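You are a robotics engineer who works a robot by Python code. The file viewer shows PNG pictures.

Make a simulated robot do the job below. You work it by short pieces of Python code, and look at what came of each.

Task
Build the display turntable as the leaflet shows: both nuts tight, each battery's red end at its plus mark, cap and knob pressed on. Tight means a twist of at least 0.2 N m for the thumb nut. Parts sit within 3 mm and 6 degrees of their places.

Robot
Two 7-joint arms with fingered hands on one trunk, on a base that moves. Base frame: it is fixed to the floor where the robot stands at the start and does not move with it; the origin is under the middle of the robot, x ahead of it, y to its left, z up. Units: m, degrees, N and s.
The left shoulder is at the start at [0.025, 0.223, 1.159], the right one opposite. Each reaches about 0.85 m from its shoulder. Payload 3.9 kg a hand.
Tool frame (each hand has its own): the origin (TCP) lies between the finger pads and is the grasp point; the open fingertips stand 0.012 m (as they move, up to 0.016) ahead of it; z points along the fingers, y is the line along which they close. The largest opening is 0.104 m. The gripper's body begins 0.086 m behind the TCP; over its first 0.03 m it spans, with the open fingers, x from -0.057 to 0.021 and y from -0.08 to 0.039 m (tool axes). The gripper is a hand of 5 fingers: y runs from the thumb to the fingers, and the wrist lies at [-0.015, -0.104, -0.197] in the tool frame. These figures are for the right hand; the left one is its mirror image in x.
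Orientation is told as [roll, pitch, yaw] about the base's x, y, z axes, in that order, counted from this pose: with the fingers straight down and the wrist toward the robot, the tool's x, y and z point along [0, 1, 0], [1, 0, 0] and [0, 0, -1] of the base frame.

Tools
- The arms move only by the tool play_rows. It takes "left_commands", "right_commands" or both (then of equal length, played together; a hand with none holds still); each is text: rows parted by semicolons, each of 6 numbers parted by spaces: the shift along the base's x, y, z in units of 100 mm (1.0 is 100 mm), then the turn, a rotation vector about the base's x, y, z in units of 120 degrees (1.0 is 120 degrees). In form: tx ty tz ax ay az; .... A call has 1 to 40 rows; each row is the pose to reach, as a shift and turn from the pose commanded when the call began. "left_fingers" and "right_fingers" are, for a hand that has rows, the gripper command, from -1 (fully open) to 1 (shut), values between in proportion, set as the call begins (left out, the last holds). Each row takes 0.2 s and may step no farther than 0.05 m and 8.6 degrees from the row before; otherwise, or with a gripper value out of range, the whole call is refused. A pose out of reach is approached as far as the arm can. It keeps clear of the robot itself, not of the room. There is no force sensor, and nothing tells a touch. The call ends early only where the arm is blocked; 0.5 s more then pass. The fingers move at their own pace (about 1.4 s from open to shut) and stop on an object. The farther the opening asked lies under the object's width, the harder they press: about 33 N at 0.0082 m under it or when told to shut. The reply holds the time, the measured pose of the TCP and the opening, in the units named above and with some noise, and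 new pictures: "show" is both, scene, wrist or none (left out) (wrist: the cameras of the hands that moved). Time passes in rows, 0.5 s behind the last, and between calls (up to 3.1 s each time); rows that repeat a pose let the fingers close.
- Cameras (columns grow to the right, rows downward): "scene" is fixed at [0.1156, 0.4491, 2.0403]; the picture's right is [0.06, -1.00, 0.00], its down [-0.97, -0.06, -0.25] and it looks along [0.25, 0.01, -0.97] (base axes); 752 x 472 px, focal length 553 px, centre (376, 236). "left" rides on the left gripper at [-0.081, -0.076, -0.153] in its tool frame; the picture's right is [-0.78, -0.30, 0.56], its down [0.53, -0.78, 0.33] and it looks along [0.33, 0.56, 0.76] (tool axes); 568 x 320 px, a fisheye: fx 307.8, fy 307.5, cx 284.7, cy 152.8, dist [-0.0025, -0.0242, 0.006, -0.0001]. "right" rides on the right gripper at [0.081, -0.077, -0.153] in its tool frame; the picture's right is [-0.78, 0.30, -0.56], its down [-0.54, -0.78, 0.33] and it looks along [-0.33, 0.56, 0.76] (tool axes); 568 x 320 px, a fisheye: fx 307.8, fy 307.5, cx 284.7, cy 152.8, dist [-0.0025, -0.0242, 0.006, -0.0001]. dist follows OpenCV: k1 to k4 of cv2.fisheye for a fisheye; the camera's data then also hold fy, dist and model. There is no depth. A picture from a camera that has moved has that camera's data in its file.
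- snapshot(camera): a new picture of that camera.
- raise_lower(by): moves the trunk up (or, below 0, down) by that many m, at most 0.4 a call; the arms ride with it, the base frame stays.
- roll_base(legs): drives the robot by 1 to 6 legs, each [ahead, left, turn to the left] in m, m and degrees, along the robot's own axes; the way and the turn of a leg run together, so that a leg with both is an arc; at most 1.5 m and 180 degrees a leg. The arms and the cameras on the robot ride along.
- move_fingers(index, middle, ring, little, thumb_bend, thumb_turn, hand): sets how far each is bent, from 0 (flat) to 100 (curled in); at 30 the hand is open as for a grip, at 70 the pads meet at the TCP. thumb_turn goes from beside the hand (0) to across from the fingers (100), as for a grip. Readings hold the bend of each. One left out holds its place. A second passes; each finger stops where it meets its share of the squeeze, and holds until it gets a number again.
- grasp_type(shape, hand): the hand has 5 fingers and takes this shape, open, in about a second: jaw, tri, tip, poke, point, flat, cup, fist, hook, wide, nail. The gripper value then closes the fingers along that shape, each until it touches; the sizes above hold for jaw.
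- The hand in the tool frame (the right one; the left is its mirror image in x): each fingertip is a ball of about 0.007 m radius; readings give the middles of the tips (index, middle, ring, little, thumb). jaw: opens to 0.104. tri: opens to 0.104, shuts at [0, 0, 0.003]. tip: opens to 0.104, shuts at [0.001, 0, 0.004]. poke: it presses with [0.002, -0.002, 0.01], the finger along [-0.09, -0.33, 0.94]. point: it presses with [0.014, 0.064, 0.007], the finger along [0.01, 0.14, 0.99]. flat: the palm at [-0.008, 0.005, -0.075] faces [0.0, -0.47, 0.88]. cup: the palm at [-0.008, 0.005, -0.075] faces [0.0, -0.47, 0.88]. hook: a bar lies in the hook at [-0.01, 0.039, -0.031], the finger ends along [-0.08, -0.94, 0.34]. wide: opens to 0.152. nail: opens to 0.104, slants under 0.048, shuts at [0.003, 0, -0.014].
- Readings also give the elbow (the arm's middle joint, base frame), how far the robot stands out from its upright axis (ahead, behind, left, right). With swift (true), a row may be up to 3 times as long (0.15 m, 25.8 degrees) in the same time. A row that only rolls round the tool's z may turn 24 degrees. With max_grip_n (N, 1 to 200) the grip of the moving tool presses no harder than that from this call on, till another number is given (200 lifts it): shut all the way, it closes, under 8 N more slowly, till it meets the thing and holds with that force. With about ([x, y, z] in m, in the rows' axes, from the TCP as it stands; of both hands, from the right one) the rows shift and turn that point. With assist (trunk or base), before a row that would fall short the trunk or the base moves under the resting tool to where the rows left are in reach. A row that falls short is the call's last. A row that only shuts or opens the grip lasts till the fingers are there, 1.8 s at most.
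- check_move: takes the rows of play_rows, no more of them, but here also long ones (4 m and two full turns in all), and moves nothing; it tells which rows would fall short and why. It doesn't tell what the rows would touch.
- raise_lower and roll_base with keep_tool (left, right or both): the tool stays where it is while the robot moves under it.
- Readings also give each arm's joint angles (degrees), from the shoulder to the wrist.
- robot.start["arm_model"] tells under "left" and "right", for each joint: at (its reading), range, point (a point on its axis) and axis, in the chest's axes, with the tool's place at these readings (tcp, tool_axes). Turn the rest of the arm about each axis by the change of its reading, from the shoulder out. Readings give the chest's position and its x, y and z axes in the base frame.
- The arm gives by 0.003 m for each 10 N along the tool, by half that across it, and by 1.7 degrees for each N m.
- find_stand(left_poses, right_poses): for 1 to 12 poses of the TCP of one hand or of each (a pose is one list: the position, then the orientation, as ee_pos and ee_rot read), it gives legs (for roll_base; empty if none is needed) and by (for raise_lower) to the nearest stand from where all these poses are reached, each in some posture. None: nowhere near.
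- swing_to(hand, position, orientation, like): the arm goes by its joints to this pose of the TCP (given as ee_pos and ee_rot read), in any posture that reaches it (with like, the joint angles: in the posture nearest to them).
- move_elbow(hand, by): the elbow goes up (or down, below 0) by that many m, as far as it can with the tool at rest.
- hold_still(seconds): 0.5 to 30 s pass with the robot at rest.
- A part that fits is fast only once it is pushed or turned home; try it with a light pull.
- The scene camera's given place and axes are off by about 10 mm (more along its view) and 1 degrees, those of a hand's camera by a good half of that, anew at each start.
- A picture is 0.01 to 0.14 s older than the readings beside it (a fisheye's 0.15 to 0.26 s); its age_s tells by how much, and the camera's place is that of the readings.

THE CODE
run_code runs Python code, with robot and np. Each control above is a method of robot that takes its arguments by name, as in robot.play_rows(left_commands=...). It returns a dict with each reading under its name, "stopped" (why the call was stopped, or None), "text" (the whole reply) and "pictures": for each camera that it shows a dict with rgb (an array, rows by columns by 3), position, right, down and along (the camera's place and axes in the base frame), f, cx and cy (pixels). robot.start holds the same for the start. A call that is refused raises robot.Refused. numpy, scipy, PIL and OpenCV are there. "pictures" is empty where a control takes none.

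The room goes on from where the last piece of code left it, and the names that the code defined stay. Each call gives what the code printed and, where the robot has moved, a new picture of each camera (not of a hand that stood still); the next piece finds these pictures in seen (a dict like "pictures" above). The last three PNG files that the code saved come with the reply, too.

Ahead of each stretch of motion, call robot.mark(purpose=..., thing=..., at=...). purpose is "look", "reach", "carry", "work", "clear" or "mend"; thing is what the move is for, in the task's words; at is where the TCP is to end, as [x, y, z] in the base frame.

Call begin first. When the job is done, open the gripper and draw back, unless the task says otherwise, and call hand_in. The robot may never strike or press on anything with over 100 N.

Request:
begin()

```text
The code runs in /workdir/runs/start0.
time_s: 0.0
left_ee_pos: [0.3396, 0.3882, 1.1486]
left_ee_rot: [0.0, 0.1, 0.0]
left_gripper_width: 0.1037
left_shape: jaw
left_bend: [30.0, 30.0, 30.0, 30.0, 30.0, 97.0]
left_fingertips: [[-0.0069, 0.059, 0.0026], [0.0106, 0.0585, 0.0048], [0.028, 0.06, -0.0002], [0.0431, 0.0576, -0.0193], [0.0008, -0.0589, 0.0028]]
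left_joint angles: [30.9, 89.2, 14.4, 123.6, 92.3, -95.0, 33.5]
left_elbow: [0.0441, 0.5505, 1.1691]
right_ee_pos: [0.4363, 0.0101, 1.1801]
right_ee_rot: [0.0, 0.1, 0.0]
right_gripper_width: 0.1034
right_shape: jaw
right_bend: [30.0, 30.0, 30.0, 30.0, 30.0, 97.0]
right_fingertips: [[0.0062, 0.0584, 0.0029], [-0.0112, 0.0587, 0.0041], [-0.0278, 0.0595, -0.0002], [-0.0429, 0.0566, -0.0191], [0.0005, -0.0591, 0.0023]]
right_joint angles: [121.2, 17.4, -81.5, 100.5, -97.1, 97.2, -98.0]
right_elbow: [0.3051, -0.3033, 1.3132]
trunk travel left (down, up): [-0.275, 0.116]
robot x, y, heading: [-0.0003, -0.0035, 0.1]
stands out: [0.512, 0.382, 0.62, 0.359]
chest position: [-0.0156, 0.0035, 1.1597]
chest axes: [[0.9987, -0.0001, -0.0506], [0.0, 1.0, -0.0019], [0.0506, 0.0019, 0.9987]]
at 0 s; pictures: scene, right, left
```

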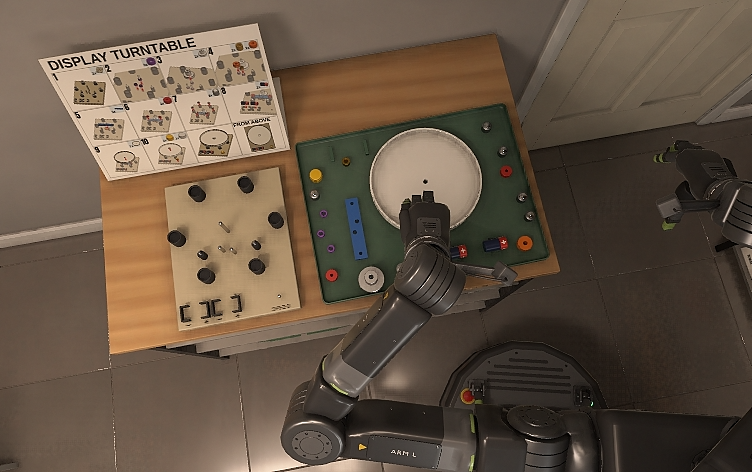

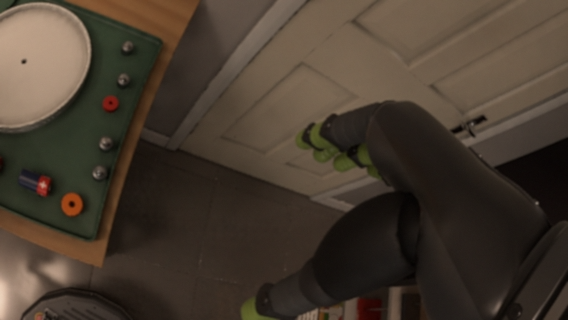

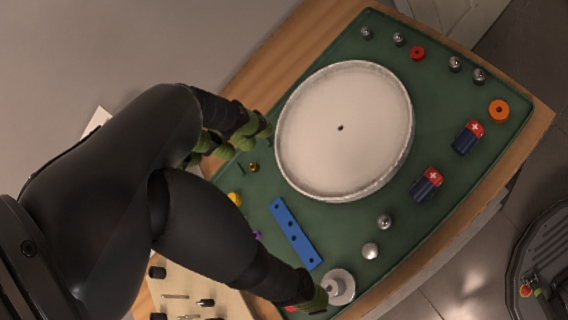

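```python
from PIL import Image
import cv2
print(robot.start.keys())
for k,v in robot.start['pictures'].items():
    print(k,{a:(b if a!='rgb' else b.shape) for a,b in v.items()})
print(robot.start['arm_model'])
P0=robot.start['pictures']
def crop(img,x0,y0,x1,y1,s,name):
    im=Image.fromarray(img).crop((x0,y0,x1,y1))
    im=im.resize((int((x1-x0)*s),int((y1-y0)*s)),Image.BICUBIC); im.save(name)
crop(P0['scene']['rgb'],30,15,300,190,5,'a.png')
crop(P0['scene']['rgb'],150,155,310,340,5,'b.png')
crop(P0['scene']['rgb'],290,95,570,315,5,'c.png')
```

```text
dict_keys(['stopped', 'text', 'time_s', 'left_ee_pos', 'left_ee_rot', 'left_gripper_width', 'left_shape', 'left_bend', 'left_fingertips', 'left_joint angles', 'left_elbow', 'right_ee_pos', 'right_ee_rot', 'right_gripper_width', 'right_shape', 'right_bend', 'right_fingertips', 'right_joint angles', 'right_elbow', 'trunk travel left (down, up)', 'robot x, y, heading', 'stands out', 'chest position', 'chest axes', 'pictures', 'arm_model'])
scene {'position': array([0.1156, 0.4491, 2.0403]), 'right': array([ 0.0568, -0.9984,  0.    ]), 'down': array([-0.9666, -0.055 , -0.2505]), 'along': array([ 0.25  ,  0.0142, -0.9681]), 'f': 552.9, 'cx': 376.0, 'cy': 236.0, 'age_s': 0.022, 'rgb': (472, 752, 3)}
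right {'position': array([0.3585, 0.0899, 1.3331]), 'right': array([ 0.2982, -0.7748,  0.5575]), 'down': array([-0.7761, -0.5368, -0.3308]), 'along': array([ 0.5556, -0.3341, -0.7613]), 'f': 307.8, 'cx': 284.7, 'cy': 152.8, 'fy': 307.5, 'dist': array([-0.0025, -0.0242,  0.006 , -0.0001]), 'model': 'fisheye', 'age_s': 0.172, 'rgb': (320, 568, 3)}
left {'position': array([0.263 , 0.3072, 1.3016]), 'right': array([-0.2951, -0.7763, -0.557 ]), 'down': array([-0.777 ,  0.5342, -0.333 ]), 'along': array([ 0.5561,  0.3345, -0.7608]), 'f': 307.8, 'cx': 284.7, 'cy': 152.8, 'fy': 307.5, 'dist': array([-0.0025, -0.0242,  0.006 , -0.0001]), 'model': 'fisheye', 'age_s': 0.186, 'rgb': (320, 568, 3)}
{'left': {'at': [30.85, 89.16, 14.44, 123.56, 92.27, -94.98, 33.47], 'range': [[-66.0, 170.0], [-23.0, 147.0], [-147.0, 147.0], [2.0, 144.0], [-164.0, 164.0], [-115.0, 115.0], [-172.0, 172.0]], 'point': [[0.0396, 0.1514, 0.0009], [0.0396, 0.2209, 0.001], [0.0403, 0.3192, 0.0], [0.056, 0.5485, 0.0117], [0.1203, 0.5119, 0.0773], [0.2399, 0.3986, 0.2003], [0.2752, 0.3988, 0.1582]], 'axis': [[0.0001, -1.0, -0.0019], [0.8583, -0.0009, 0.5131], [-0.0074, -0.9999, 0.0107], [0.7109, -0.0127, -0.7032], [-0.582, 0.5508, -0.5983], [-0.4228, -0.8334, -0.3559], [-0.6416, -0.0021, 0.7671]], 'slides': [False, False, False, False, False, False, False], 'tcp': [0.3542, 0.3842, 0.0086], 'tool_axes': [[-0.0003, 1.0, 0.0026], [0.9987, 0.0001, 0.0507], [0.0507, 0.0026, -0.9987]]}, 'right': {'at': [121.16, 17.43, -81.52, 100.51, -97.12, 97.15, -97.98], 'range': [[-66.0, 170.0], [-23.0, 147.0], [-147.0, 147.0], [2.0, 144.0], [-164.0, 164.0], [-115.0, 115.0], [-172.0, 172.0]], 'point': [[0.0396, -0.1557, 0.0003], [0.0396, -0.2252, 0.0002], [0.1198, -0.2547, 0.0487], [0.3105, -0.3048, 0.1675], [0.3297, -0.2122, 0.1963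], [0.3349, -0.0103, 0.2346], [0.3701, -0.0101, 0.1924]], 'axis': [[0.0001, -1.0, -0.0019], [0.5178, 0.0016, -0.8555], [0.8162, -0.3005, 0.4934], [-0.5499, -0.1423, 0.823], [0.0252, 0.9821, 0.1866], [-0.7603, 0.14, -0.6343], [0.6409, 0.0027, -0.7676]], 'slides': [False, False, False, False, False, False, False], 'tcp': [0.449, 0.0054, 0.0429], 'tool_axes': [[-0.0008, 1.0, 0.0028], [0.9988, 0.0006, 0.0499], [0.0499, 0.0029, -0.9987]]}}
at 0 s; pictures: a.png, b.png, c.png
```

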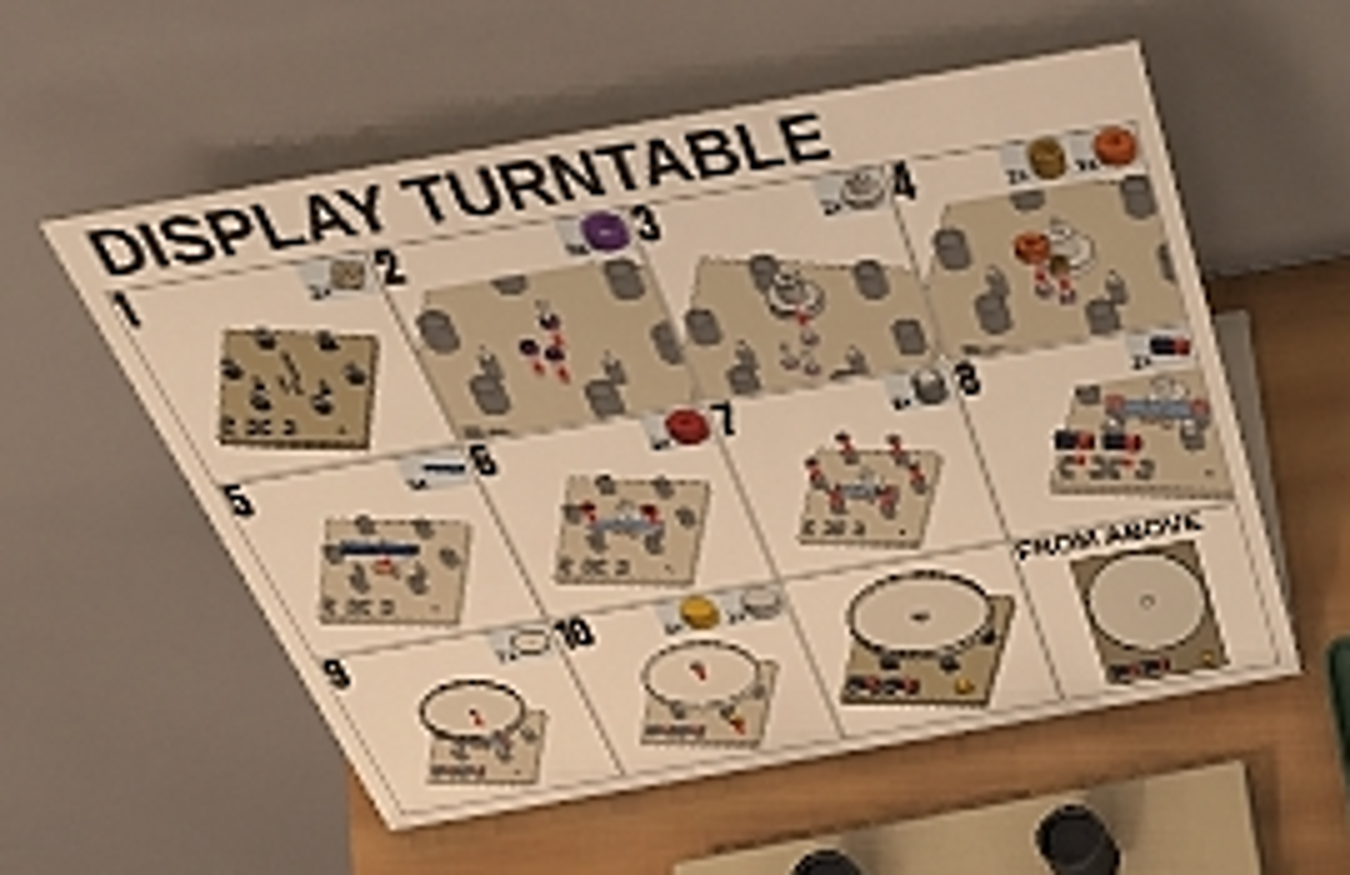

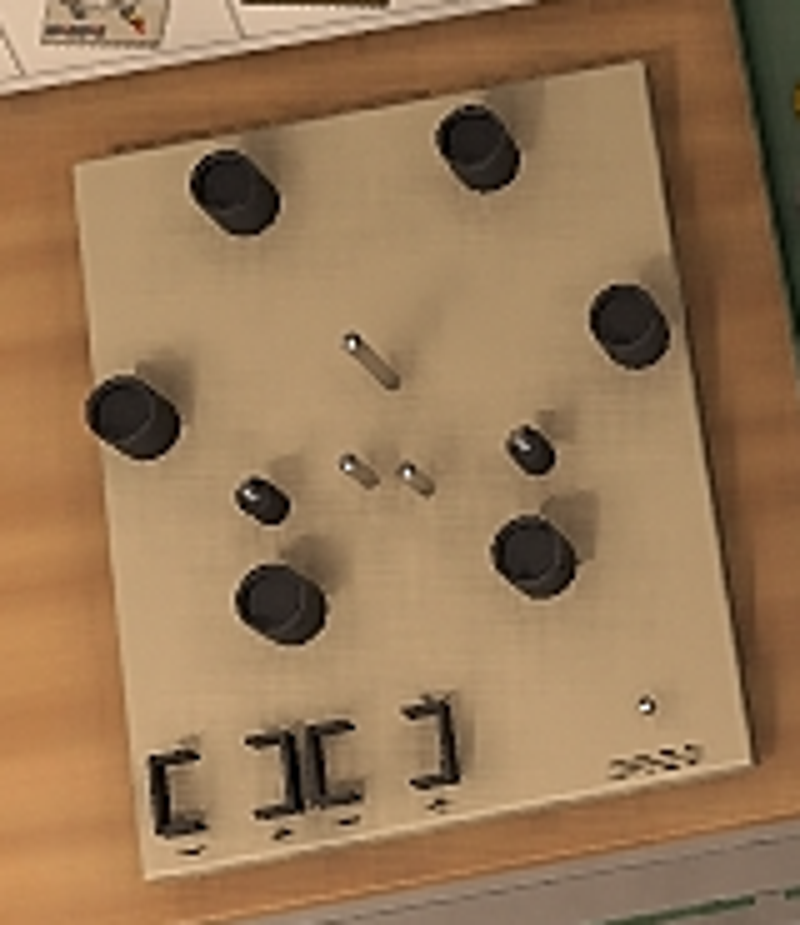

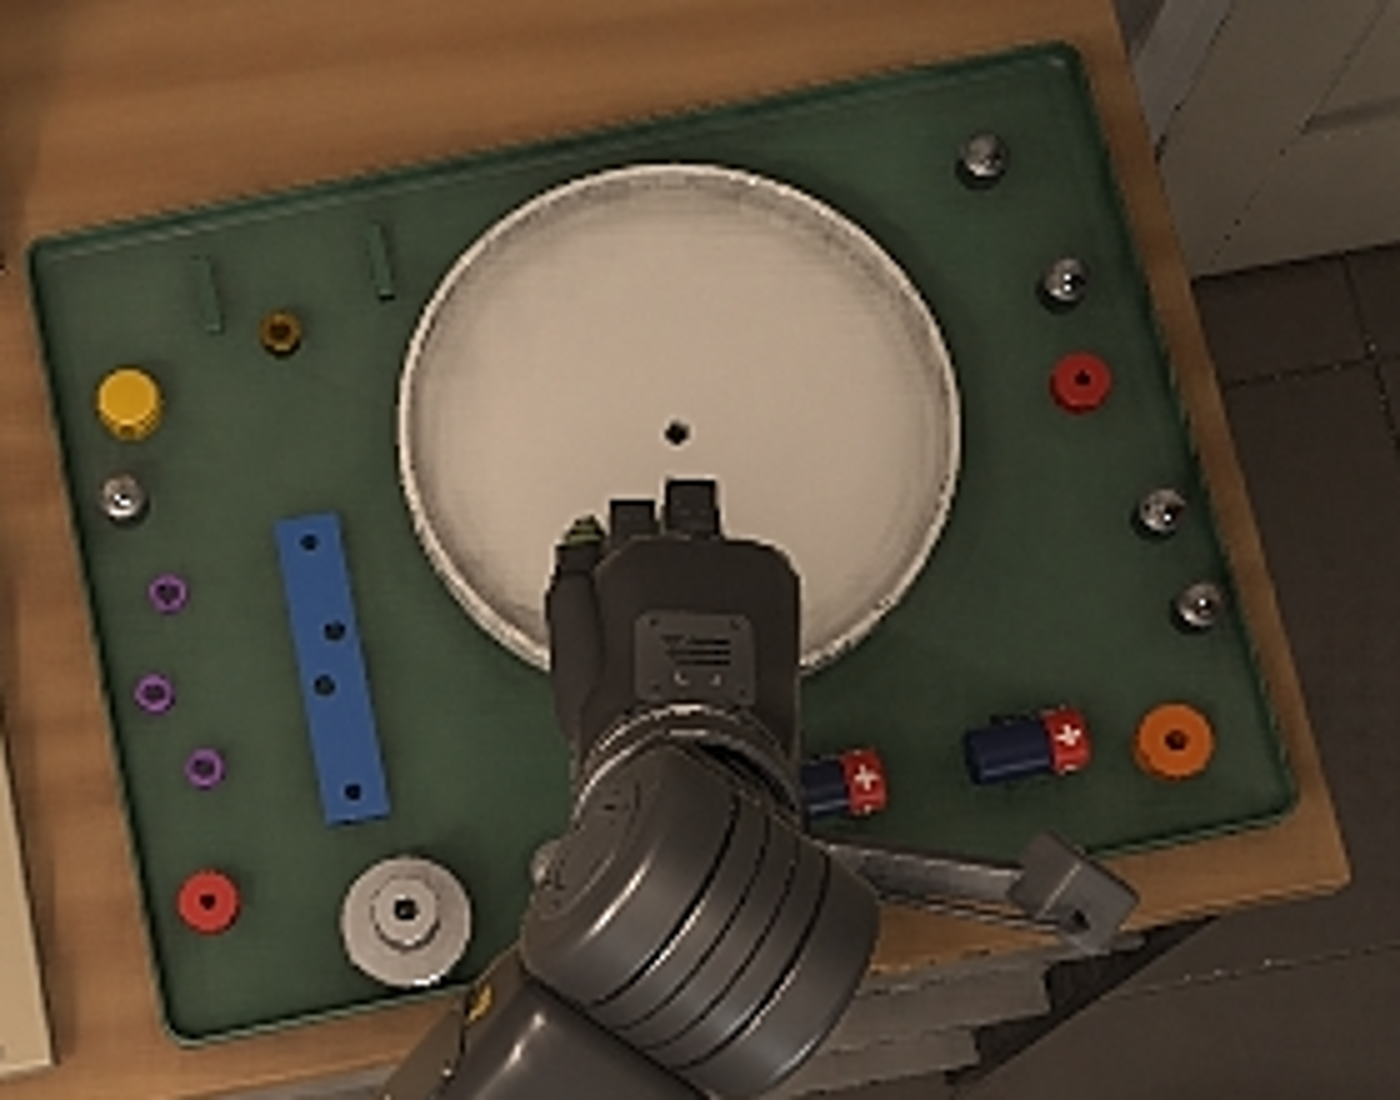

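```python
import time
def ray(c,u,v):
    if c.get('model')=='fisheye':
        x=(u-c['cx'])/c['f']; y=(v-c['cy'])/c['fy']; td=np.hypot(x,y); k=c['dist']; t=td
        for _ in range(20):
            t=td/(1+k[0]*t**2+k[1]*t**4+k[2]*t**6+k[3]*t**8)
        s=np.sin(t)/td if td>1e-9 else 1
        d=x*s*c['right']+y*s*c['down']+np.cos(t)*c['along']
    else:
        d=(u-c['cx'])/c['f']*c['right']+(v-c['cy'])/c['f']*c['down']+c['along']
    return d/np.linalg.norm(d)
def proj(c,p):
    p=np.asarray(p,float); d=p-c['position']
    X=d@c['right'];Y=d@c['down'];Z=d@c['along']
    if c.get('model')=='fisheye':
        r=np.hypot(X,Y); t=np.arctan2(r,Z); k=c['dist']
        td=t*(1+k[0]*t**2+k[1]*t**4+k[2]*t**6+k[3]*t**8)
        s=td/np.maximum(r,1e-12)
        return np.stack([c['cx']+c['f']*X*s,c['cy']+c['fy']*Y*s],-1)
    return np.stack([c['cx']+c['f']*X/Z,c['cy']+c['f']*Y/Z],-1)
def onz(c,u,v,z):
    d=ray(c,u,v); return c['position']+d*(z-c['position'][2])/d[2]
def tri(obs):
    A=np.zeros((3,3));b=np.zeros(3)
    for c,u,v in obs:
        d=ray(c,u,v);M=np.eye(3)-np.outer(d,d);A+=M;b+=M@c['position']
    p=np.linalg.solve(A,b)
    return p,[np.round(proj(c,p)-[u,v],1) for c,u,v in obs]
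def avg(cam,n=8):
    ims=[]
    for i in range(n):
        r=robot.snapshot(camera=cam); c=r['pictures'][cam]; ims.append(c['rgb'].astype(np.float32))
    c=dict(c); c['rgb']=np.clip(np.mean(ims,0)+.5,0,255).astype(np.uint8); c['t']=r.get('time_s')
    return c
S0=avg('scene',8); L0=avg('left',4); R0=avg('right',4)
print(S0['t'],R0['t'])
crop(S0['rgb'],30,15,300,190,5,'a.png')
crop(L0['rgb'],0,0,568,320,2.5,'b.png')
crop(R0['rgb'],0,0,284,320,3,'c.png')
np.set_printoptions(precision=4,suppress=True)
S=S0
for nm,s,l,r in [('hole',(425.4,181.6),(340.5,128),(24,61.5)),('red',(506.3,171),(417.5,52),(111.5,103)),('orange',(525.3,243),(499,109.5),(72,204.5))]:
    print(nm,tri([(S,*s),(L0,*l),(R0,*r)]), tri([(L0,*l),(R0,*r)])[0])
```

```text
None None
hole (array([0.5342, 0.3707, 0.9026]), [array([-2.6,  1.5]), array([ 3.4, -3.2]), array([-0.2, -1.8])]) [0.5404 0.3794 0.8876]
red (array([0.5697, 0.1967, 0.9021]), [array([-3.5,  1.2]), array([ 3.8, -2.2]), array([ 1.3, -2.1])]) [0.5736 0.2005 0.8927]
orange (array([0.4088, 0.1588, 0.9075]), [array([-3.9,  0.8]), array([ 4.8, -2.7]), array([ 1.1, -2. ])]) [0.41   0.1622 0.8975]
at 0 s; pictures: a.png, b.png, c.png
```

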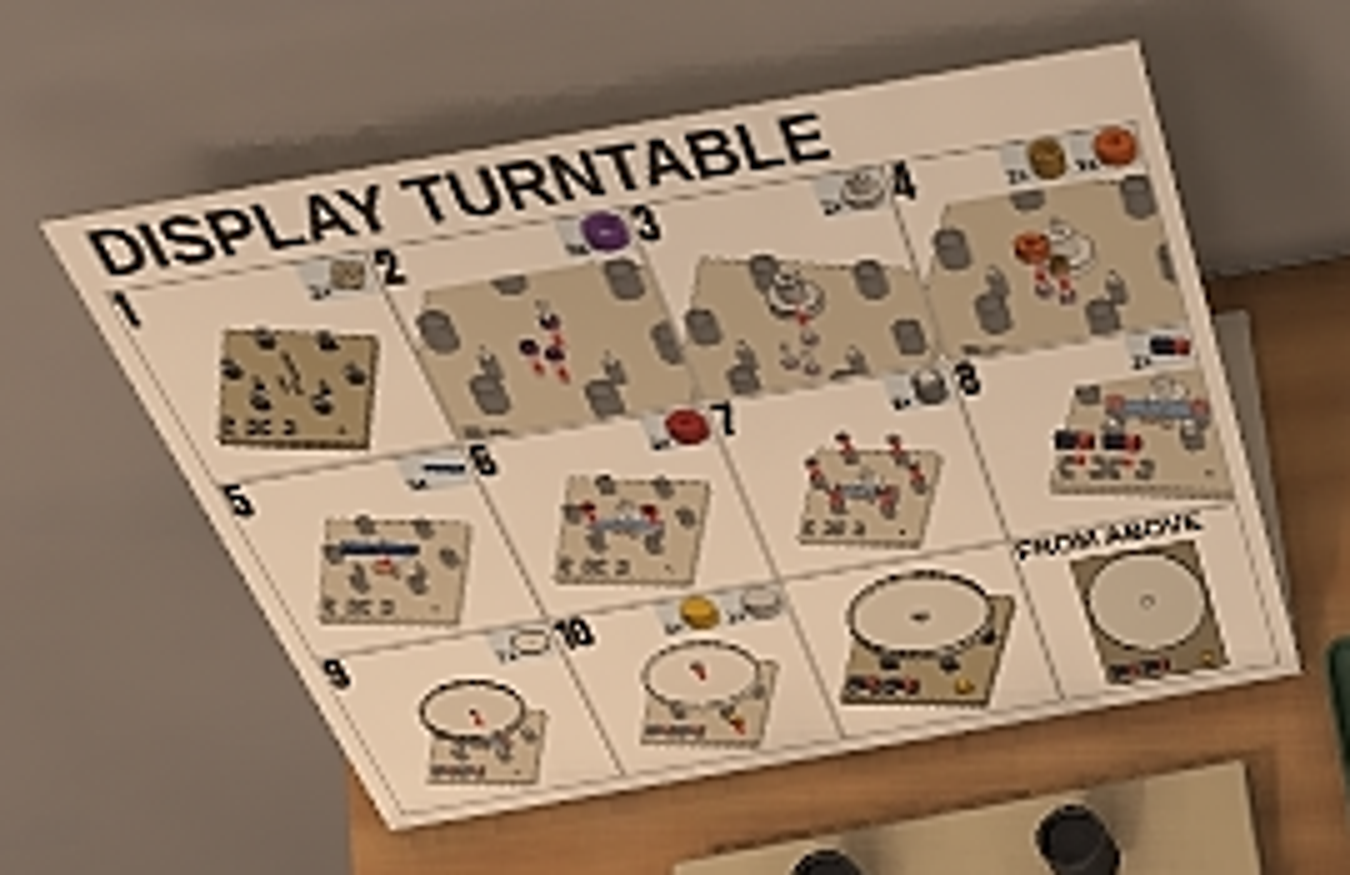

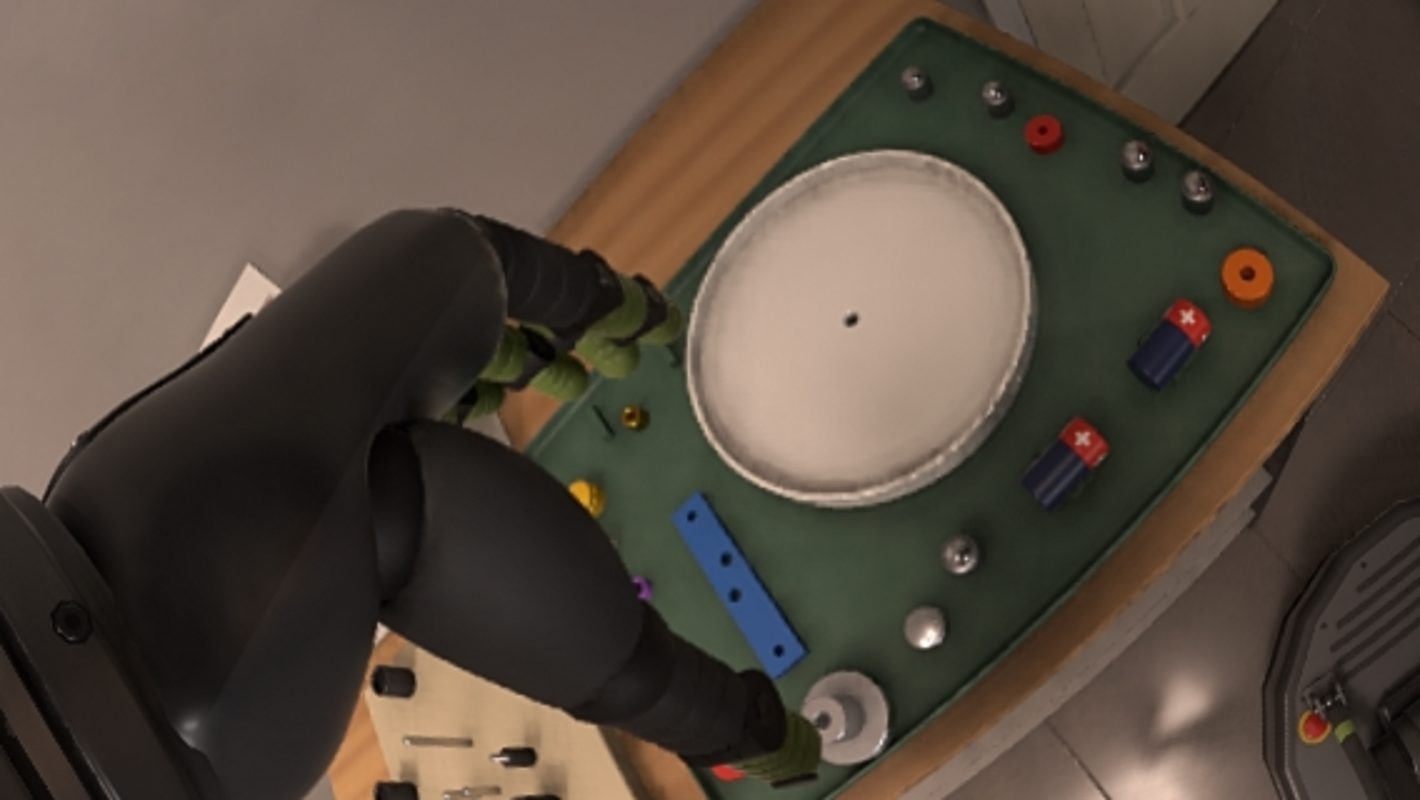

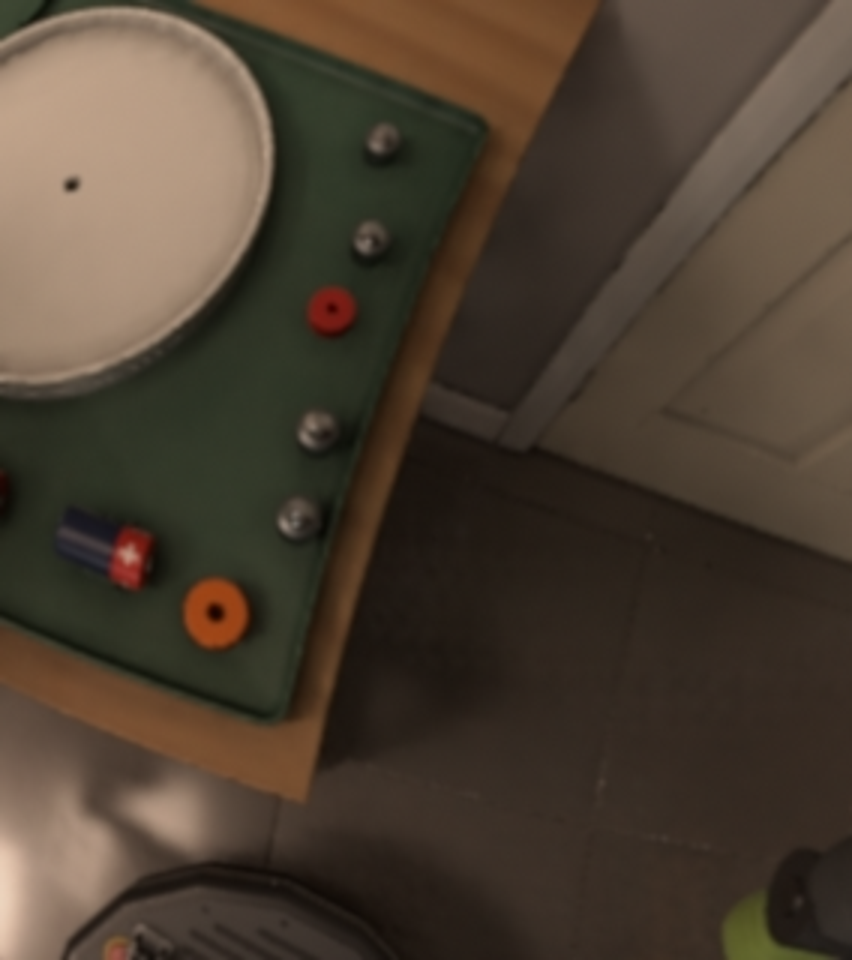

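```python
S=S0
zt=0.88
pts={'tblFL':(111.5,353.5,zt),'tblFR':(560,272,zt),'tblBR':(497,34,zt),'tblBL':(100,180,zt),
'baseBL':(165,187.5,zt+.01),'baseBR':(278.5,167,zt+.01),'baseFR':(300,307.5,zt+.01),'baseFL':(179,330.5,zt+.01),
'shaft':(229,232,zt+.01),'pinL':(224.5,252,zt+.01),'pinR':(235.5,253,zt+.01),'postL':(204,256.5,zt+.01),'postR':(257.5,246,zt+.01),
'cupL':(178,240,zt+.01),'cupBL':(198.5,195,zt+.01),'cupBR':(247,186,zt+.01),'cupR':(277,221.5,zt+.01),'cupFR':(258,267.5,zt+.01),'cupFL':(207.5,277,zt+.01),
'knobpin':(279.5,296.5,zt+.01),'bat1':(195,312,zt+.01),'bat2':(226,306,zt+.01),
'knob':(315.8,175,zt+.02),'ballL':(314.5,194.5,zt+.015),'sp1':(323.5,213.5,zt+.01),'sp2':(321,233.5,zt+.01),'sp3':(331,248.5,zt+.01),'nutL':(331.5,275.3,zt+.015),
'wheel':(371,277,zt+.02),'bar':(356,228.5,zt+.01),'brass':(346,161,zt+.015),'platter':(425.4,181.6,zt+.01),'ball1':(486.5,126.5,zt+.015),'ball2':(503,151.5,zt+.015),'nutR':(506.3,171,zt+.015),
'ball3':(522,197.5,zt+.015),'ball4':(529.5,216.5,zt+.015),'orange':(525.3,243,zt+.015),'batA':(495.5,244,zt+.015),'batB':(454,253,zt+.015)}
W={k:onz(S,*v) for k,v in pts.items()}
e=W['tblFL']-W['tblFR']; ang=np.degrees(np.arctan2(e[1],e[0]))-90; print('table ang',ang)
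e=W['baseFL']-W['baseFR']; print('base ang',np.degrees(np.arctan2(e[1],e[0]))-90)
a=np.radians(ang); Rt=np.array([[np.cos(a),np.sin(a),0],[-np.sin(a),np.cos(a),0],[0,0,1]])
for k,v in W.items(): print(k,v.round(3),(Rt@v).round(3))
crop(S0['rgb'],100,230,752,472,2,'a.png')
```

```text
table ang 13.559688822548623
base ang 14.082525955883014
tblFL [0.135 0.995 0.88 ] [0.365 0.935 0.88 ]
tblFR [0.358 0.07  0.88 ] [ 0.365 -0.016  0.88 ]
tblBR [0.93  0.205 0.88 ] [ 0.953 -0.019  0.88 ]
tblBL [0.509 1.087 0.88 ] [0.75  0.937 0.88 ]
baseBL [0.496 0.935 0.89 ] [0.702 0.793 0.89 ]
baseBR [0.558 0.691 0.89 ] [0.705 0.541 0.89 ]
baseFR [0.25  0.615 0.89 ] [0.388 0.539 0.89 ]
baseFL [0.189 0.859 0.89 ] [0.385 0.791 0.89 ]
shaft [0.404 0.782 0.89 ] [0.576 0.666 0.89 ]
pinL [0.359 0.787 0.89 ] [0.534 0.68  0.89 ]
pinR [0.358 0.763 0.89 ] [0.527 0.658 0.89 ]
postL [0.347 0.829 0.89 ] [0.532 0.725 0.89 ]
postR [0.376 0.718 0.89 ] [0.534 0.61  0.89 ]
cupL [0.38 0.89 0.89] [0.578 0.776 0.89 ]
cupBL [0.483 0.86  0.89 ] [0.671 0.722 0.89 ]
cupBR [0.51  0.756 0.89 ] [0.673 0.615 0.89 ]
cupR [0.433 0.682 0.89 ] [0.581 0.561 0.89 ]
cupFR [0.33  0.712 0.89 ] [0.487 0.614 0.89 ]
cupFL [0.303 0.816 0.89 ] [0.486 0.722 0.89 ]
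knobpin [0.271 0.66  0.89 ] [0.418 0.578 0.89 ]
bat1 [0.229 0.832 0.89 ] [0.417 0.755 0.89 ]
bat2 [0.245 0.769 0.89 ] [0.418 0.69  0.89 ]
knob [0.541 0.605 0.9  ] [0.667 0.462 0.9  ]
ballL [0.497 0.605 0.895] [0.625 0.472 0.895]
sp1 [0.457 0.583 0.89 ] [0.58  0.459 0.89 ]
sp2 [0.411 0.584 0.89 ] [0.537 0.472 0.89 ]
sp3 [0.38 0.56 0.89] [0.5   0.456 0.89 ]
nutL [0.321 0.554 0.895] [0.442 0.464 0.895]
wheel [0.321 0.471 0.9  ] [0.423 0.383 0.9  ]
bar [0.427 0.51  0.89 ] [0.535 0.396 0.89 ]
brass [0.579 0.542 0.895] [0.69  0.391 0.895]
platter [0.543 0.364 0.89 ] [0.613 0.227 0.89 ]
ball1 [0.68  0.232 0.895] [0.716 0.066 0.895]
ball2 [0.622 0.194 0.895] [0.65  0.043 0.895]
nutR [0.576 0.187 0.895] [0.603 0.047 0.895]
ball3 [0.516 0.153 0.895] [0.537 0.028 0.895]
ball4 [0.474 0.137 0.895] [0.493 0.023 0.895]
orange [0.414 0.147 0.895] [0.437 0.046 0.895]
batA [0.408 0.211 0.895] [0.446 0.109 0.895]
batB [0.384 0.298 0.895] [0.443 0.2   0.895]
at 0 s; pictures: a.png
```

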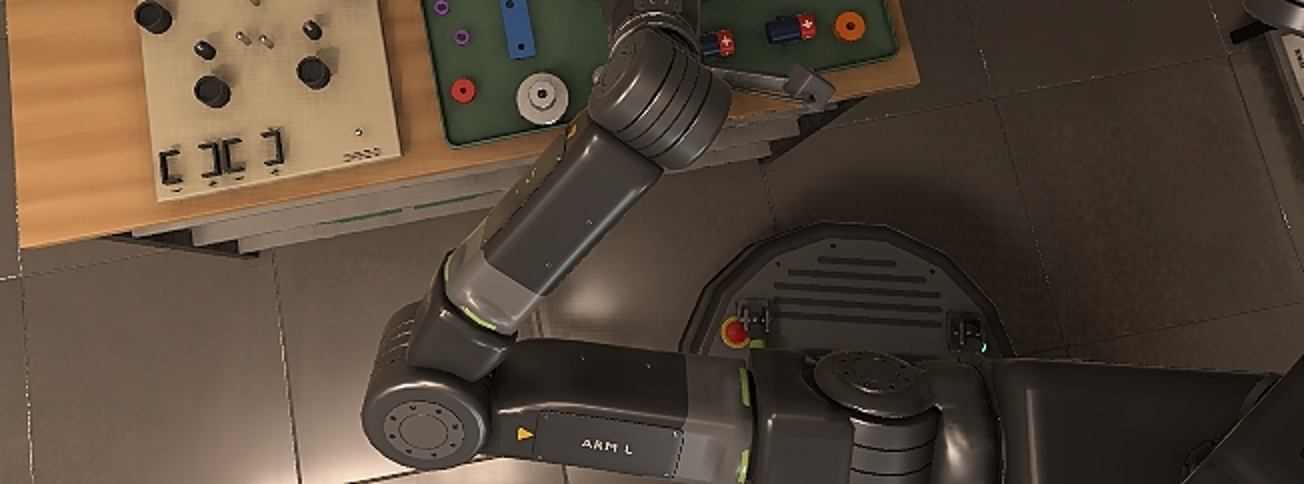

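```python
from scipy.spatial.transform import Rotation as Rot
from scipy.optimize import least_squares
AM=robot.start['arm_model']
def fk(hand,q):
    m=AM[hand]; R=np.eye(3); t=np.zeros(3); P=[]
    for i in range(7):
        ax=np.array(m['axis'][i]); ax=ax/np.linalg.norm(ax); p=np.array(m['point'][i])
        P.append(R@p+t)
        Ri=Rot.from_rotvec(ax*np.radians(q[i]-m['at'][i])).as_matrix()
        t=R@(p-Ri@p)+t; R=R@Ri
    return R@np.array(m['tcp'])+t, R@np.array(m['tool_axes']).T, P
R00=np.array([[0,1,0],[1,0,0],[0,0,-1.]]).T
def rpy2R(r): return Rot.from_euler('xyz',r,degrees=True).as_matrix()@R00
def R2rpy(R): return Rot.from_matrix(R@R00.T).as_euler('xyz',degrees=True)
CH=np.array(robot.start['chest axes']).T; CP=np.array(robot.start['chest position'])
p,R,P=fk('left',AM['left']['at']); print(CH@p+CP,R2rpy(CH@R),[ (CH@x+CP).round(3) for x in P])
def ik(hand,p,R,q0,dz=0):
    # p,R in robot frame
    pc=CH.T@(np.array(p)-CP-[0,0,dz]); Rc=CH.T@R
    rg=np.array(AM[hand]['range']); lo=rg[:,0]+3; hi=rg[:,1]-3; mid=(lo+hi)/2
    def f(q):
        a,b,_=fk(hand,q)
        return np.r_[(a-pc)*1000,Rot.from_matrix(b@Rc.T).as_rotvec()*300,0.3*((q-mid)/(hi-lo)*2)**3]
    s=least_squares(f,np.clip(q0,lo+.1,hi-.1),bounds=(lo,hi),max_nfev=60)
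    return s.x,np.linalg.norm(s.fun[:6])
t0=time.time()
for dz in (0,0.1):
  print('dz',dz)
  for x,y in [(0.42,0.45),(0.55,0.35),(0.55,0.25),(0.68,0.4),(0.45,0.1),(0.68,0.1),(0.45,-0.15),(0.45,-0.3),(0.6,-0.3),(0.7,-0.27)]:
    out=''
    q=np.array(AM['left']['at'])
    for rng in (range(0,-181,-20),range(20,181,20)):
        q=np.array(AM['left']['at']); o=[]
        for yaw in rng:
            q,e=ik('left',[x,y,0.9],rpy2R([0,0,yaw]),q,dz)
            if e<1.5:o.append(yaw)
        out+=str(o)
    print(x,y,out)
print(time.time()-t0)
```

```text
[0.3386 0.3877 1.1496] [ 0.0404 -0.0057  0.0076] [array([0.024, 0.155, 1.158]), array([0.024, 0.224, 1.158]), array([0.025, 0.323, 1.157]), array([0.041, 0.552, 1.168]), array([0.108, 0.516, 1.23 ]), array([0.234, 0.402, 1.347]), array([0.267, 0.403, 1.303])]
dz 0
0.42 0.45 [0, -20, -40, -60, -80, -100, -120, -140, -160, -180][20, 40, 60, 80, 100, 120, 140]
0.55 0.35 [0, -20, -40, -60, -80, -100, -120][20, 40, 60, 80, 100, 120, 140, 160]
0.55 0.25 [0, -20, -40, -60, -80, -100, -120, -140][20, 40, 60, 80, 100, 120, 140]
0.68 0.4 [0, -20][20, 40, 60, 80]
0.45 0.1 [0, -20, -40, -60, -80, -100, -120, -140, -160, -180][20, 40, 60, 80, 100]
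0.68 0.1 [0, -20, -40, -60][20, 40, 60]
0.45 -0.15 [0, -20, -40, -60, -80, -100, -120, -140][20, 40]
0.45 -0.3 [][]
0.6 -0.3 [][]
0.7 -0.27 [][]
dz 0.1
0.42 0.45 [0, -20, -40, -60, -80, -100, -120, -140, -160][20, 40, 60, 80, 100, 120, 140]
0.55 0.35 [0, -20, -40, -60, -80, -100][20, 40, 60, 80, 100, 120, 140]
0.55 0.25 [0, -20, -40, -60, -80, -100, -120][20, 40, 60, 80, 100, 120, 140]
0.68 0.4 [0, -20][20, 40, 60]
0.45 0.1 [0, -20, -40, -60, -80, -100, -120, -140, -160, -180][20, 40, 60, 80]
0.68 0.1 [0, -20, -40][20, 40]
0.45 -0.15 [0, -20, -40, -60, -80, -100, -120, -140][20]
0.45 -0.3 [][]
0.6 -0.3 [][]
0.7 -0.27 [][]
47.36218976974487
at 0 s; pictures: none, as the robot has not moved
```

```python
_A={h:(np.array(AM[h]['axis'])/np.linalg.norm(AM[h]['axis'],axis=1)[:,None],np.array(AM[h]['point']),np.array(AM[h]['at']),np.array(AM[h]['tcp']),np.array(AM[h]['tool_axes']).T,np.array(AM[h]['range'])) for h in AM}
def fkj(hand,q):
    ax,pt,at,tcp,TA,rg=_A[hand]; R=np.eye(3); t=np.zeros(3); P=np.zeros((7,3)); Z=np.zeros((7,3))
    for i in range(7):
        P[i]=R@pt[i]+t; Z[i]=R@ax[i]
        Ri=cv2.Rodrigues(ax[i]*np.radians(q[i]-at[i]))[0]
        t=R@(pt[i]-Ri@pt[i])+t; R=R@Ri
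    p=R@tcp+t
    J=np.vstack([np.cross(Z,p-P).T,Z.T*0.3])
    return p,R@TA,J,P
def ikc(hand,pc,Rc,q0,n=40):
    rg=_A[hand][5]; lo=rg[:,0]+2; hi=rg[:,1]-2; mid=(lo+hi)/2; q=np.array(q0,float)
    for it in range(n):
        p,R,J,P=fkj(hand,q)
        e=np.r_[pc-p,0.3*cv2.Rodrigues(Rc@R.T)[0].ravel()]
        if np.linalg.norm(e)<3e-4 and it>5: break
        u=(q-mid)/(hi-lo)*2
        w=np.ones(7)
        for k in range(2):
            Jw=J*w; Jp=Jw.T@np.linalg.inv(Jw@Jw.T+1e-4*np.eye(6))
            dq=w*(Jp@e+(np.eye(7)-Jp@Jw)@(-0.15*u**5))
            w=np.where(((q<=lo+.01)&(dq<0))|((q>=hi-.01)&(dq>0)),0,w)
        m=np.abs(dq).max()
        if m>0.3:dq*=0.3/m
        q=np.clip(q+np.degrees(dq),lo,hi)
    return q,np.linalg.norm(e)*1000
def Rz(d): return Rot.from_euler('z',d,degrees=True).as_matrix()
def yawrange(hand,pT,stand,dz=0,step=15):
    # stand: X_T,Y_T,heading rel table ; yaw rel table
    X,Y,h=stand; pr=Rz(-h)@(np.array(pT)-[X,Y,0]); pc=CH.T@(pr-CP-[0,0,dz])
    sh=np.array([0.025,0.223 if hand=='left' else -0.223]); y0=np.degrees(np.arctan2(pr[1]-sh[1],pr[0]-sh[0]))+h
    y0=round(y0/step)*step
    qs=np.array([20,50,14,90,92,-60,20.]) if hand=='left' else np.array([20,50,-14,90,-92,60,-20.])
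    q0,e=ikc(hand,pc,CH.T@rpy2R([0,0,y0-h]),qs,100)
    if e>2: return None
    res=[]
    for s in (-1,1):
        q=q0; y=y0
        while abs(y-y0)<180:
            q,e=ikc(hand,pc,CH.T@rpy2R([0,0,y+s*step-h]),q)
            if e>2:break
            y+=s*step
        res.append(y)
    return res
WT={k:Rt@v for k,v in W.items()}
names=['cupL','cupBL','bat1','postL','postR','shaft','brass','sp2','wheel','platter','ball1','ball4','orange','nutR']
t0=time.time()
for st in [(0.02,0.2,-14),(0.04,0.2,-14),(0.04,0.24,-25),(0.04,0.28,-14),(0.04,0.24,-5)]:
    print(st,{k:yawrange('left',[*WT[k][:2],0.92],st) for k in names})
print(time.time()-t0)
```

```text
(0.02, 0.2, -14) {'cupL': [-45, 135], 'cupBL': [-30, 105], 'bat1': [-135, 120], 'postL': [-105, 165], 'postR': [-150, 180], 'shaft': [-105, 165], 'brass': [-90, 105], 'sp2': [-165, 120], 'wheel': None, 'platter': [-150, 120], 'ball1': [-60, 15], 'ball4': [-165, 75], 'orange': [-225, 90], 'nutR': [-105, 45]}
(0.04, 0.2, -14) {'cupL': [-60, 135], 'cupBL': [-45, 120], 'bat1': [-135, 105], 'postL': [-135, 180], 'postR': [-150, 165], 'shaft': [-120, 165], 'brass': [-105, 120], 'sp2': [-165, 120], 'wheel': None, 'platter': [-165, 135], 'ball1': [-60, 30], 'ball4': [-180, 75], 'orange': [-225, 75], 'nutR': [-120, 60]}
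(0.04, 0.24, -25) {'cupL': [-90, 165], 'cupBL': [-60, 120], 'bat1': [-105, 90], 'postL': [-135, 105], 'postR': [-150, 165], 'shaft': [-150, 180], 'brass': [-135, 150], 'sp2': [-180, 105], 'wheel': None, 'platter': [-210, 120], 'ball1': [-90, 30], 'ball4': [-195, 90], 'orange': [-240, 90], 'nutR': [-135, 75]}
(0.04, 0.28, -14) {'cupL': [-105, 150], 'cupBL': [-60, 120], 'bat1': [-135, 90], 'postL': [-150, 180], 'postR': [-165, 120], 'shaft': [-165, 150], 'brass': [-105, 105], 'sp2': [-180, 90], 'wheel': None, 'platter': [-135, 105], 'ball1': [-30, -15], 'ball4': [-135, 15], 'orange': [-165, 30], 'nutR': [-105, 15]}
(0.04, 0.24, -5) {'cupL': [-60, 150], 'cupBL': [-45, 105], 'bat1': [-135, 195], 'postL': [-150, 165], 'postR': [-165, 135], 'shaft': [-120, 165], 'brass': [-90, 90], 'sp2': [-180, 120], 'wheel': [-195, 75], 'platter': [-120, 90], 'ball1': None, 'ball4': [-135, 15], 'orange': [-165, 30], 'nutR': [-90, 15]}
16.244413137435913
at 0 s; pictures: none, as the robot has not moved
```

```python
rs=[robot.snapshot(camera='left') for i in range(10)]
print(rs[0].keys()); print(rs[0]['text'])
print(np.array([r['pictures']['left']['position'] for r in rs]))
print(np.array([r['pictures']['left']['along'] for r in rs]))
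ims=np.array([r['pictures']['left']['rgb'] for r in rs]).astype(float); print(ims.std(0).mean())
print(robot.find_stand(left_poses=[[*W[k][:2],0.9,0,0,y] for k,y in [('cupL',30),('cupBL',30),('bat1',14),('wheel',0),('ball1',-20),('ball4',-30),('orange',-30),('brass',14)]])['text'])
print(robot.check_move(right_commands="-1.4 -3.4 -0.3 0 0 0")['text'])
```

```text
dict_keys(['stopped', 'text', 'taken', 'pictures'])
taken
[[0.263  0.3072 1.3016]
 [0.263  0.3072 1.3016]
 [0.263  0.3072 1.3016]
 [0.263  0.3072 1.3016]
 [0.263  0.3072 1.3016]
 [0.263  0.3072 1.3016]
 [0.263  0.3072 1.3016]
 [0.263  0.3072 1.3016]
 [0.263  0.3072 1.3016]
 [0.263  0.3072 1.3016]]
[[ 0.5561  0.3345 -0.7608]
 [ 0.5561  0.3345 -0.7608]
 [ 0.5561  0.3345 -0.7608]
 [ 0.5561  0.3345 -0.7608]
 [ 0.5561  0.3345 -0.7608]
 [ 0.5561  0.3345 -0.7608]
 [ 0.5561  0.3345 -0.7608]
 [ 0.5561  0.3345 -0.7608]
 [ 0.5561  0.3345 -0.7608]
 [ 0.5561  0.3345 -0.7608]]
3.2430854971298113
legs: [[0.075, 0.15, 0.0]]
by: 0.1
every row is in reach
right fingertips at the last pose, as now bent (base frame): [[0.354, -0.325, 1.147], [0.355, -0.342, 1.146], [0.355, -0.359, 1.15], [0.353, -0.374, 1.169], [0.237, -0.331, 1.148]]
at 0 s; pictures: scene
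```

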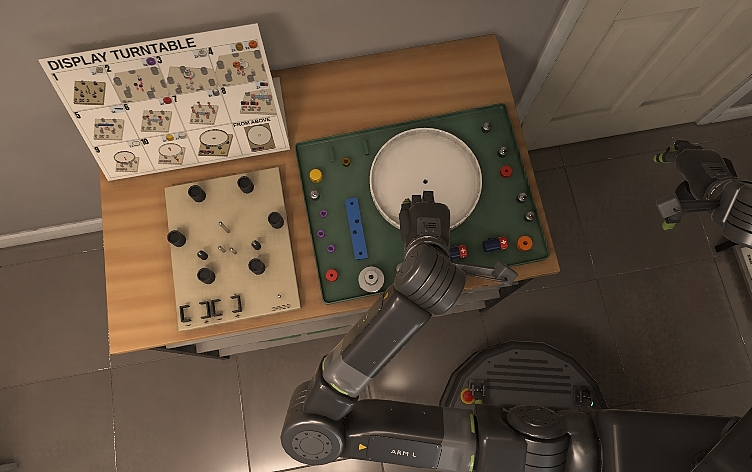

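```python
VIEWS={}
LOG=[]
def keep(r):
    global ST
    ST=r; LOG.append({k:v for k,v in r.items() if k not in('pictures','text')}); return r
robot.mark(purpose="reach",thing="spacers and base",at=[0.32,0.625,1.149])
r=keep(robot.roll_base(legs=[[-0.015,0.24,0]]))
print(r['text'])
VIEWS['L0']=L0; VIEWS['R0']=R0; VIEWS['S0']=S0
VIEWS['L1']=avg('left',6); VIEWS['S1']=avg('scene',6); VIEWS['R1']=avg('right',4)
crop(VIEWS['L1']['rgb'],0,0,568,320,2.5,'a.png')
```

```text
time_s: 2.6
left_ee_pos: [0.3239, 0.6266, 1.1495]
left_ee_rot: [0.0, 0.1, 0.1]
left_gripper_width: 0.1037
left_shape: jaw
left_bend: [30.0, 30.0, 30.0, 30.0, 30.0, 97.0]
left_fingertips: [[-0.0069, 0.059, 0.0026], [0.0106, 0.0585, 0.0048], [0.028, 0.06, -0.0002], [0.0431, 0.0576, -0.0193], [0.0008, -0.0589, 0.0028]]
left_joint angles: [30.9, 89.2, 14.4, 123.6, 92.4, -94.9, 33.5]
left_elbow: [0.0246, 0.788, 1.1657]
right_ee_pos: [0.4206, 0.2484, 1.1794]
right_ee_rot: [-0.1, 0.1, 0.1]
right_gripper_width: 0.1034
right_shape: jaw
right_bend: [30.0, 30.0, 30.0, 30.0, 30.0, 97.0]
right_fingertips: [[0.0062, 0.0584, 0.0029], [-0.0112, 0.0587, 0.0041], [-0.0278, 0.0595, -0.0002], [-0.0429, 0.0566, -0.0191], [0.0005, -0.0591, 0.0023]]
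right_joint angles: [121.2, 17.5, -81.6, 100.5, -97.1, 97.2, -98.0]
right_elbow: [0.289, -0.0657, 1.3101]
trunk travel left (down, up): [-0.275, 0.116]
robot x, y, heading: [-0.0165, 0.238, -0.2]
stands out: [0.512, 0.382, 0.619, 0.359]
chest position: [-0.0301, 0.2409, 1.1603]
chest axes: [[0.9987, 0.0012, -0.0505], [-0.0013, 1.0, -0.0018], [0.0505, 0.0019, 0.9987]]
at 3 s; pictures: scene, right, left, a.png
```

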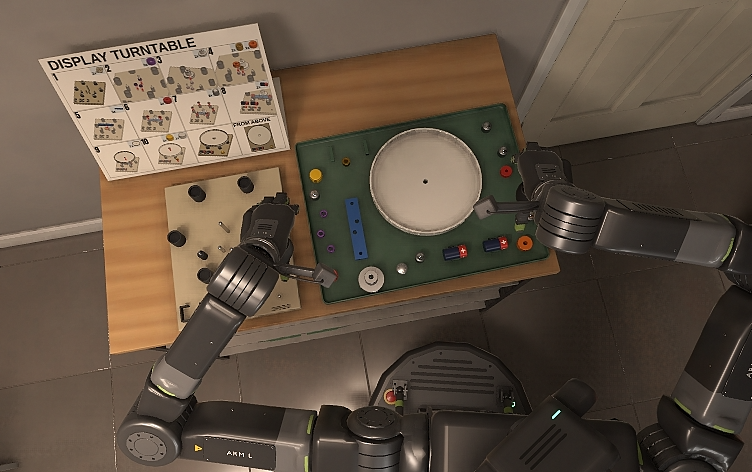

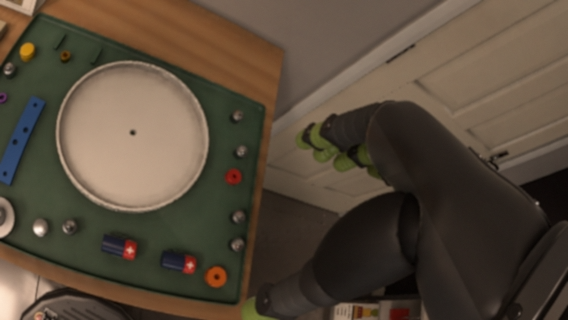

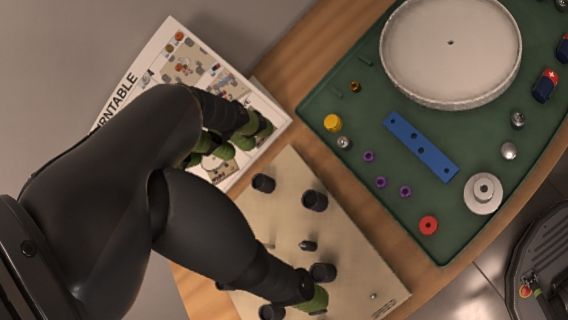

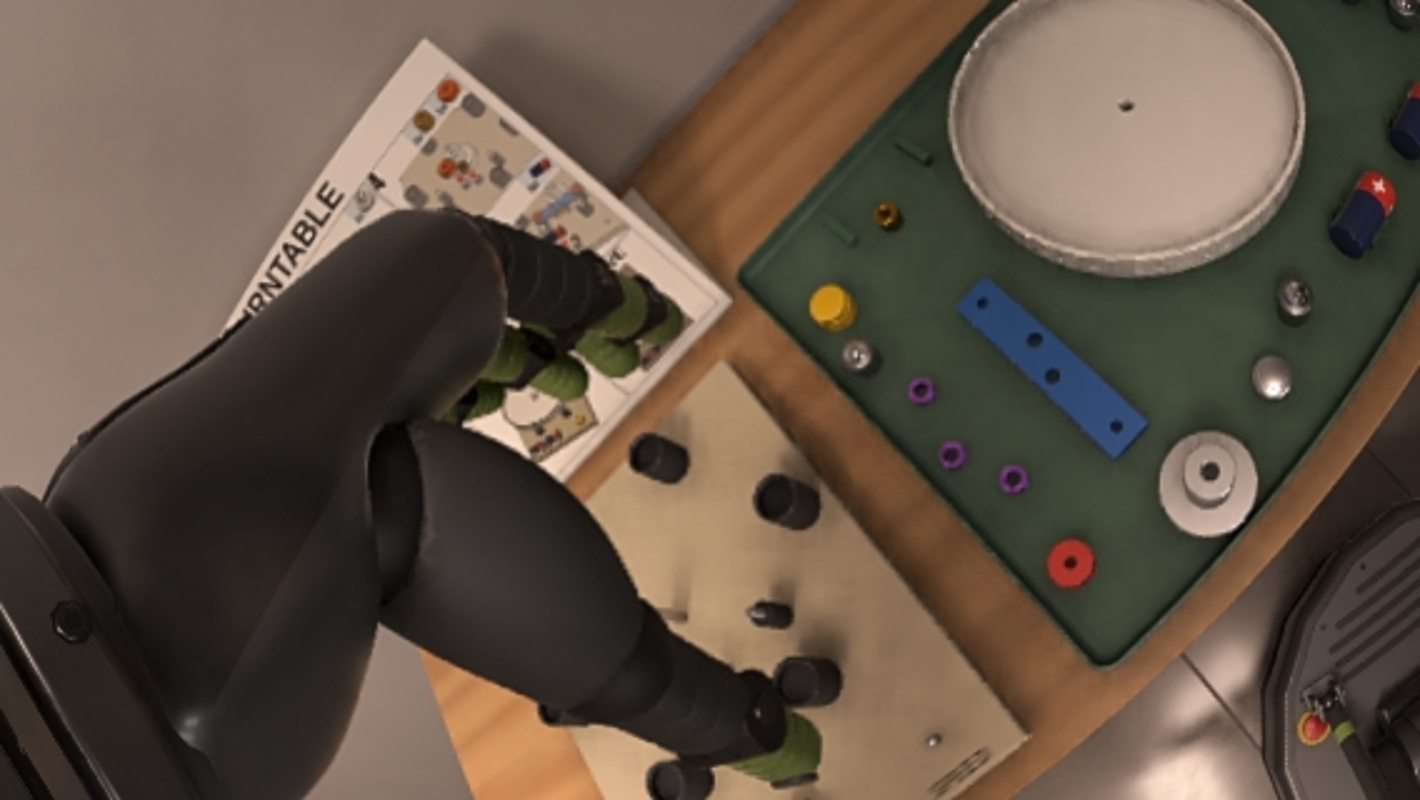

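```python
L1=VIEWS['L1']; S1=VIEWS['S1']
TR,_=tri([(S1,258,23),(L1,170,15.5)]); BR,_=tri([(S1,290,150),(L1,293,120)]); print(TR,BR,_)
TL=onz(S1,38,59,TR[2]); BL=onz(S1,107,180,BR[2]); print(TL,BL)
# nominal camera in tool
def camR(c): 
    M=np.array([c['right'],c['down'],c['along']]).T; u,s,vt=np.linalg.svd(M); return u@vt
Rtool0=rpy2R(robot.start['left_ee_rot']); 
print(Rtool0.T@(L0['position']-robot.start['left_ee_pos']), Rtool0.T@camR(L0))
print(rpy2R(ST['left_ee_rot']).T@(L1['position']-ST['left_ee_pos']), rpy2R(ST['left_ee_rot']).T@camR(L1))
TCn=np.array([-0.081,-0.0763,-0.153]); RCn=Rtool0.T@camR(L0)
def camat(p,R):
    c=dict(L0); M=R@RCn; c['position']=np.array(p)+R@TCn; c['right'],c['down'],c['along']=M.T; return c
hand_poly=np.array([(0,195),(20,195),(60,160),(150,85),(190,83),(250,108),(275,125),(255,150),(200,170),(245,215),(260,245),(325,285),(328,315),(270,300),(150,245),(130,320),(0,320)],np.int32)
def sim(p,rpy):
    c=camat(p,rpy2R(rpy)); im=np.full((320,568,3),200,np.uint8)
    for poly,col in [([TL,TR,BR,BL],(255,255,255)),([W['baseBL'],W['baseBR'],W['baseFR'],W['baseFL']],(200,170,120))]:
        q=np.concatenate([np.linspace(poly[i],poly[(i+1)%4],10) for i in range(4)])
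        cv2.fillPoly(im,[proj(c,q).astype(np.int32)],col)
    for k in W:
        u=proj(c,W[k]); cv2.circle(im,(int(u[0]),int(u[1])),3,(255,0,0) if k in('shaft','pinL','pinR') else (0,0,0),-1)
    cv2.fillPoly(im,[hand_poly],(40,40,40)); cv2.putText(im,str(p)+str(rpy),(5,15),0,0.5,(0,0,255))
    return im
ims=[sim(*a) for a in [([0.40,0.93,1.10],[0,-20,50]),([0.42,0.95,1.12],[15,-20,50]),([0.40,0.92,1.08],[0,0,14]),([0.34,0.86,1.03],[0,0,14]),([0.42,0.98,1.14],[20,-25,45]),([0.33,0.82,1.02],[0,0,50])]]
Image.fromarray(np.vstack([np.hstack(ims[i:i+2]) for i in (0,2,4)])).save('a.png')
crop(L1['rgb'],310,70,530,250,6,'b.png')
```

```text
[0.7455 0.7169 1.136 ] [0.595  0.6772 0.8957] [array([-4.,  1.]), array([ 3.4, -3.9])]
[0.65   1.1031 1.136 ] [0.5045 1.0629 0.8957]
[-0.081  -0.0769 -0.1529] [[-0.7763  0.5342  0.3345]
 [-0.2941 -0.7764  0.5574]
 [ 0.5575  0.3344  0.7599]]
[-0.0804 -0.0771 -0.1517] [[-0.7767  0.5348  0.3328]
 [-0.2956 -0.7761  0.5571]
 [ 0.5562  0.3343  0.7609]]
at 3 s; pictures: a.png, b.png
```

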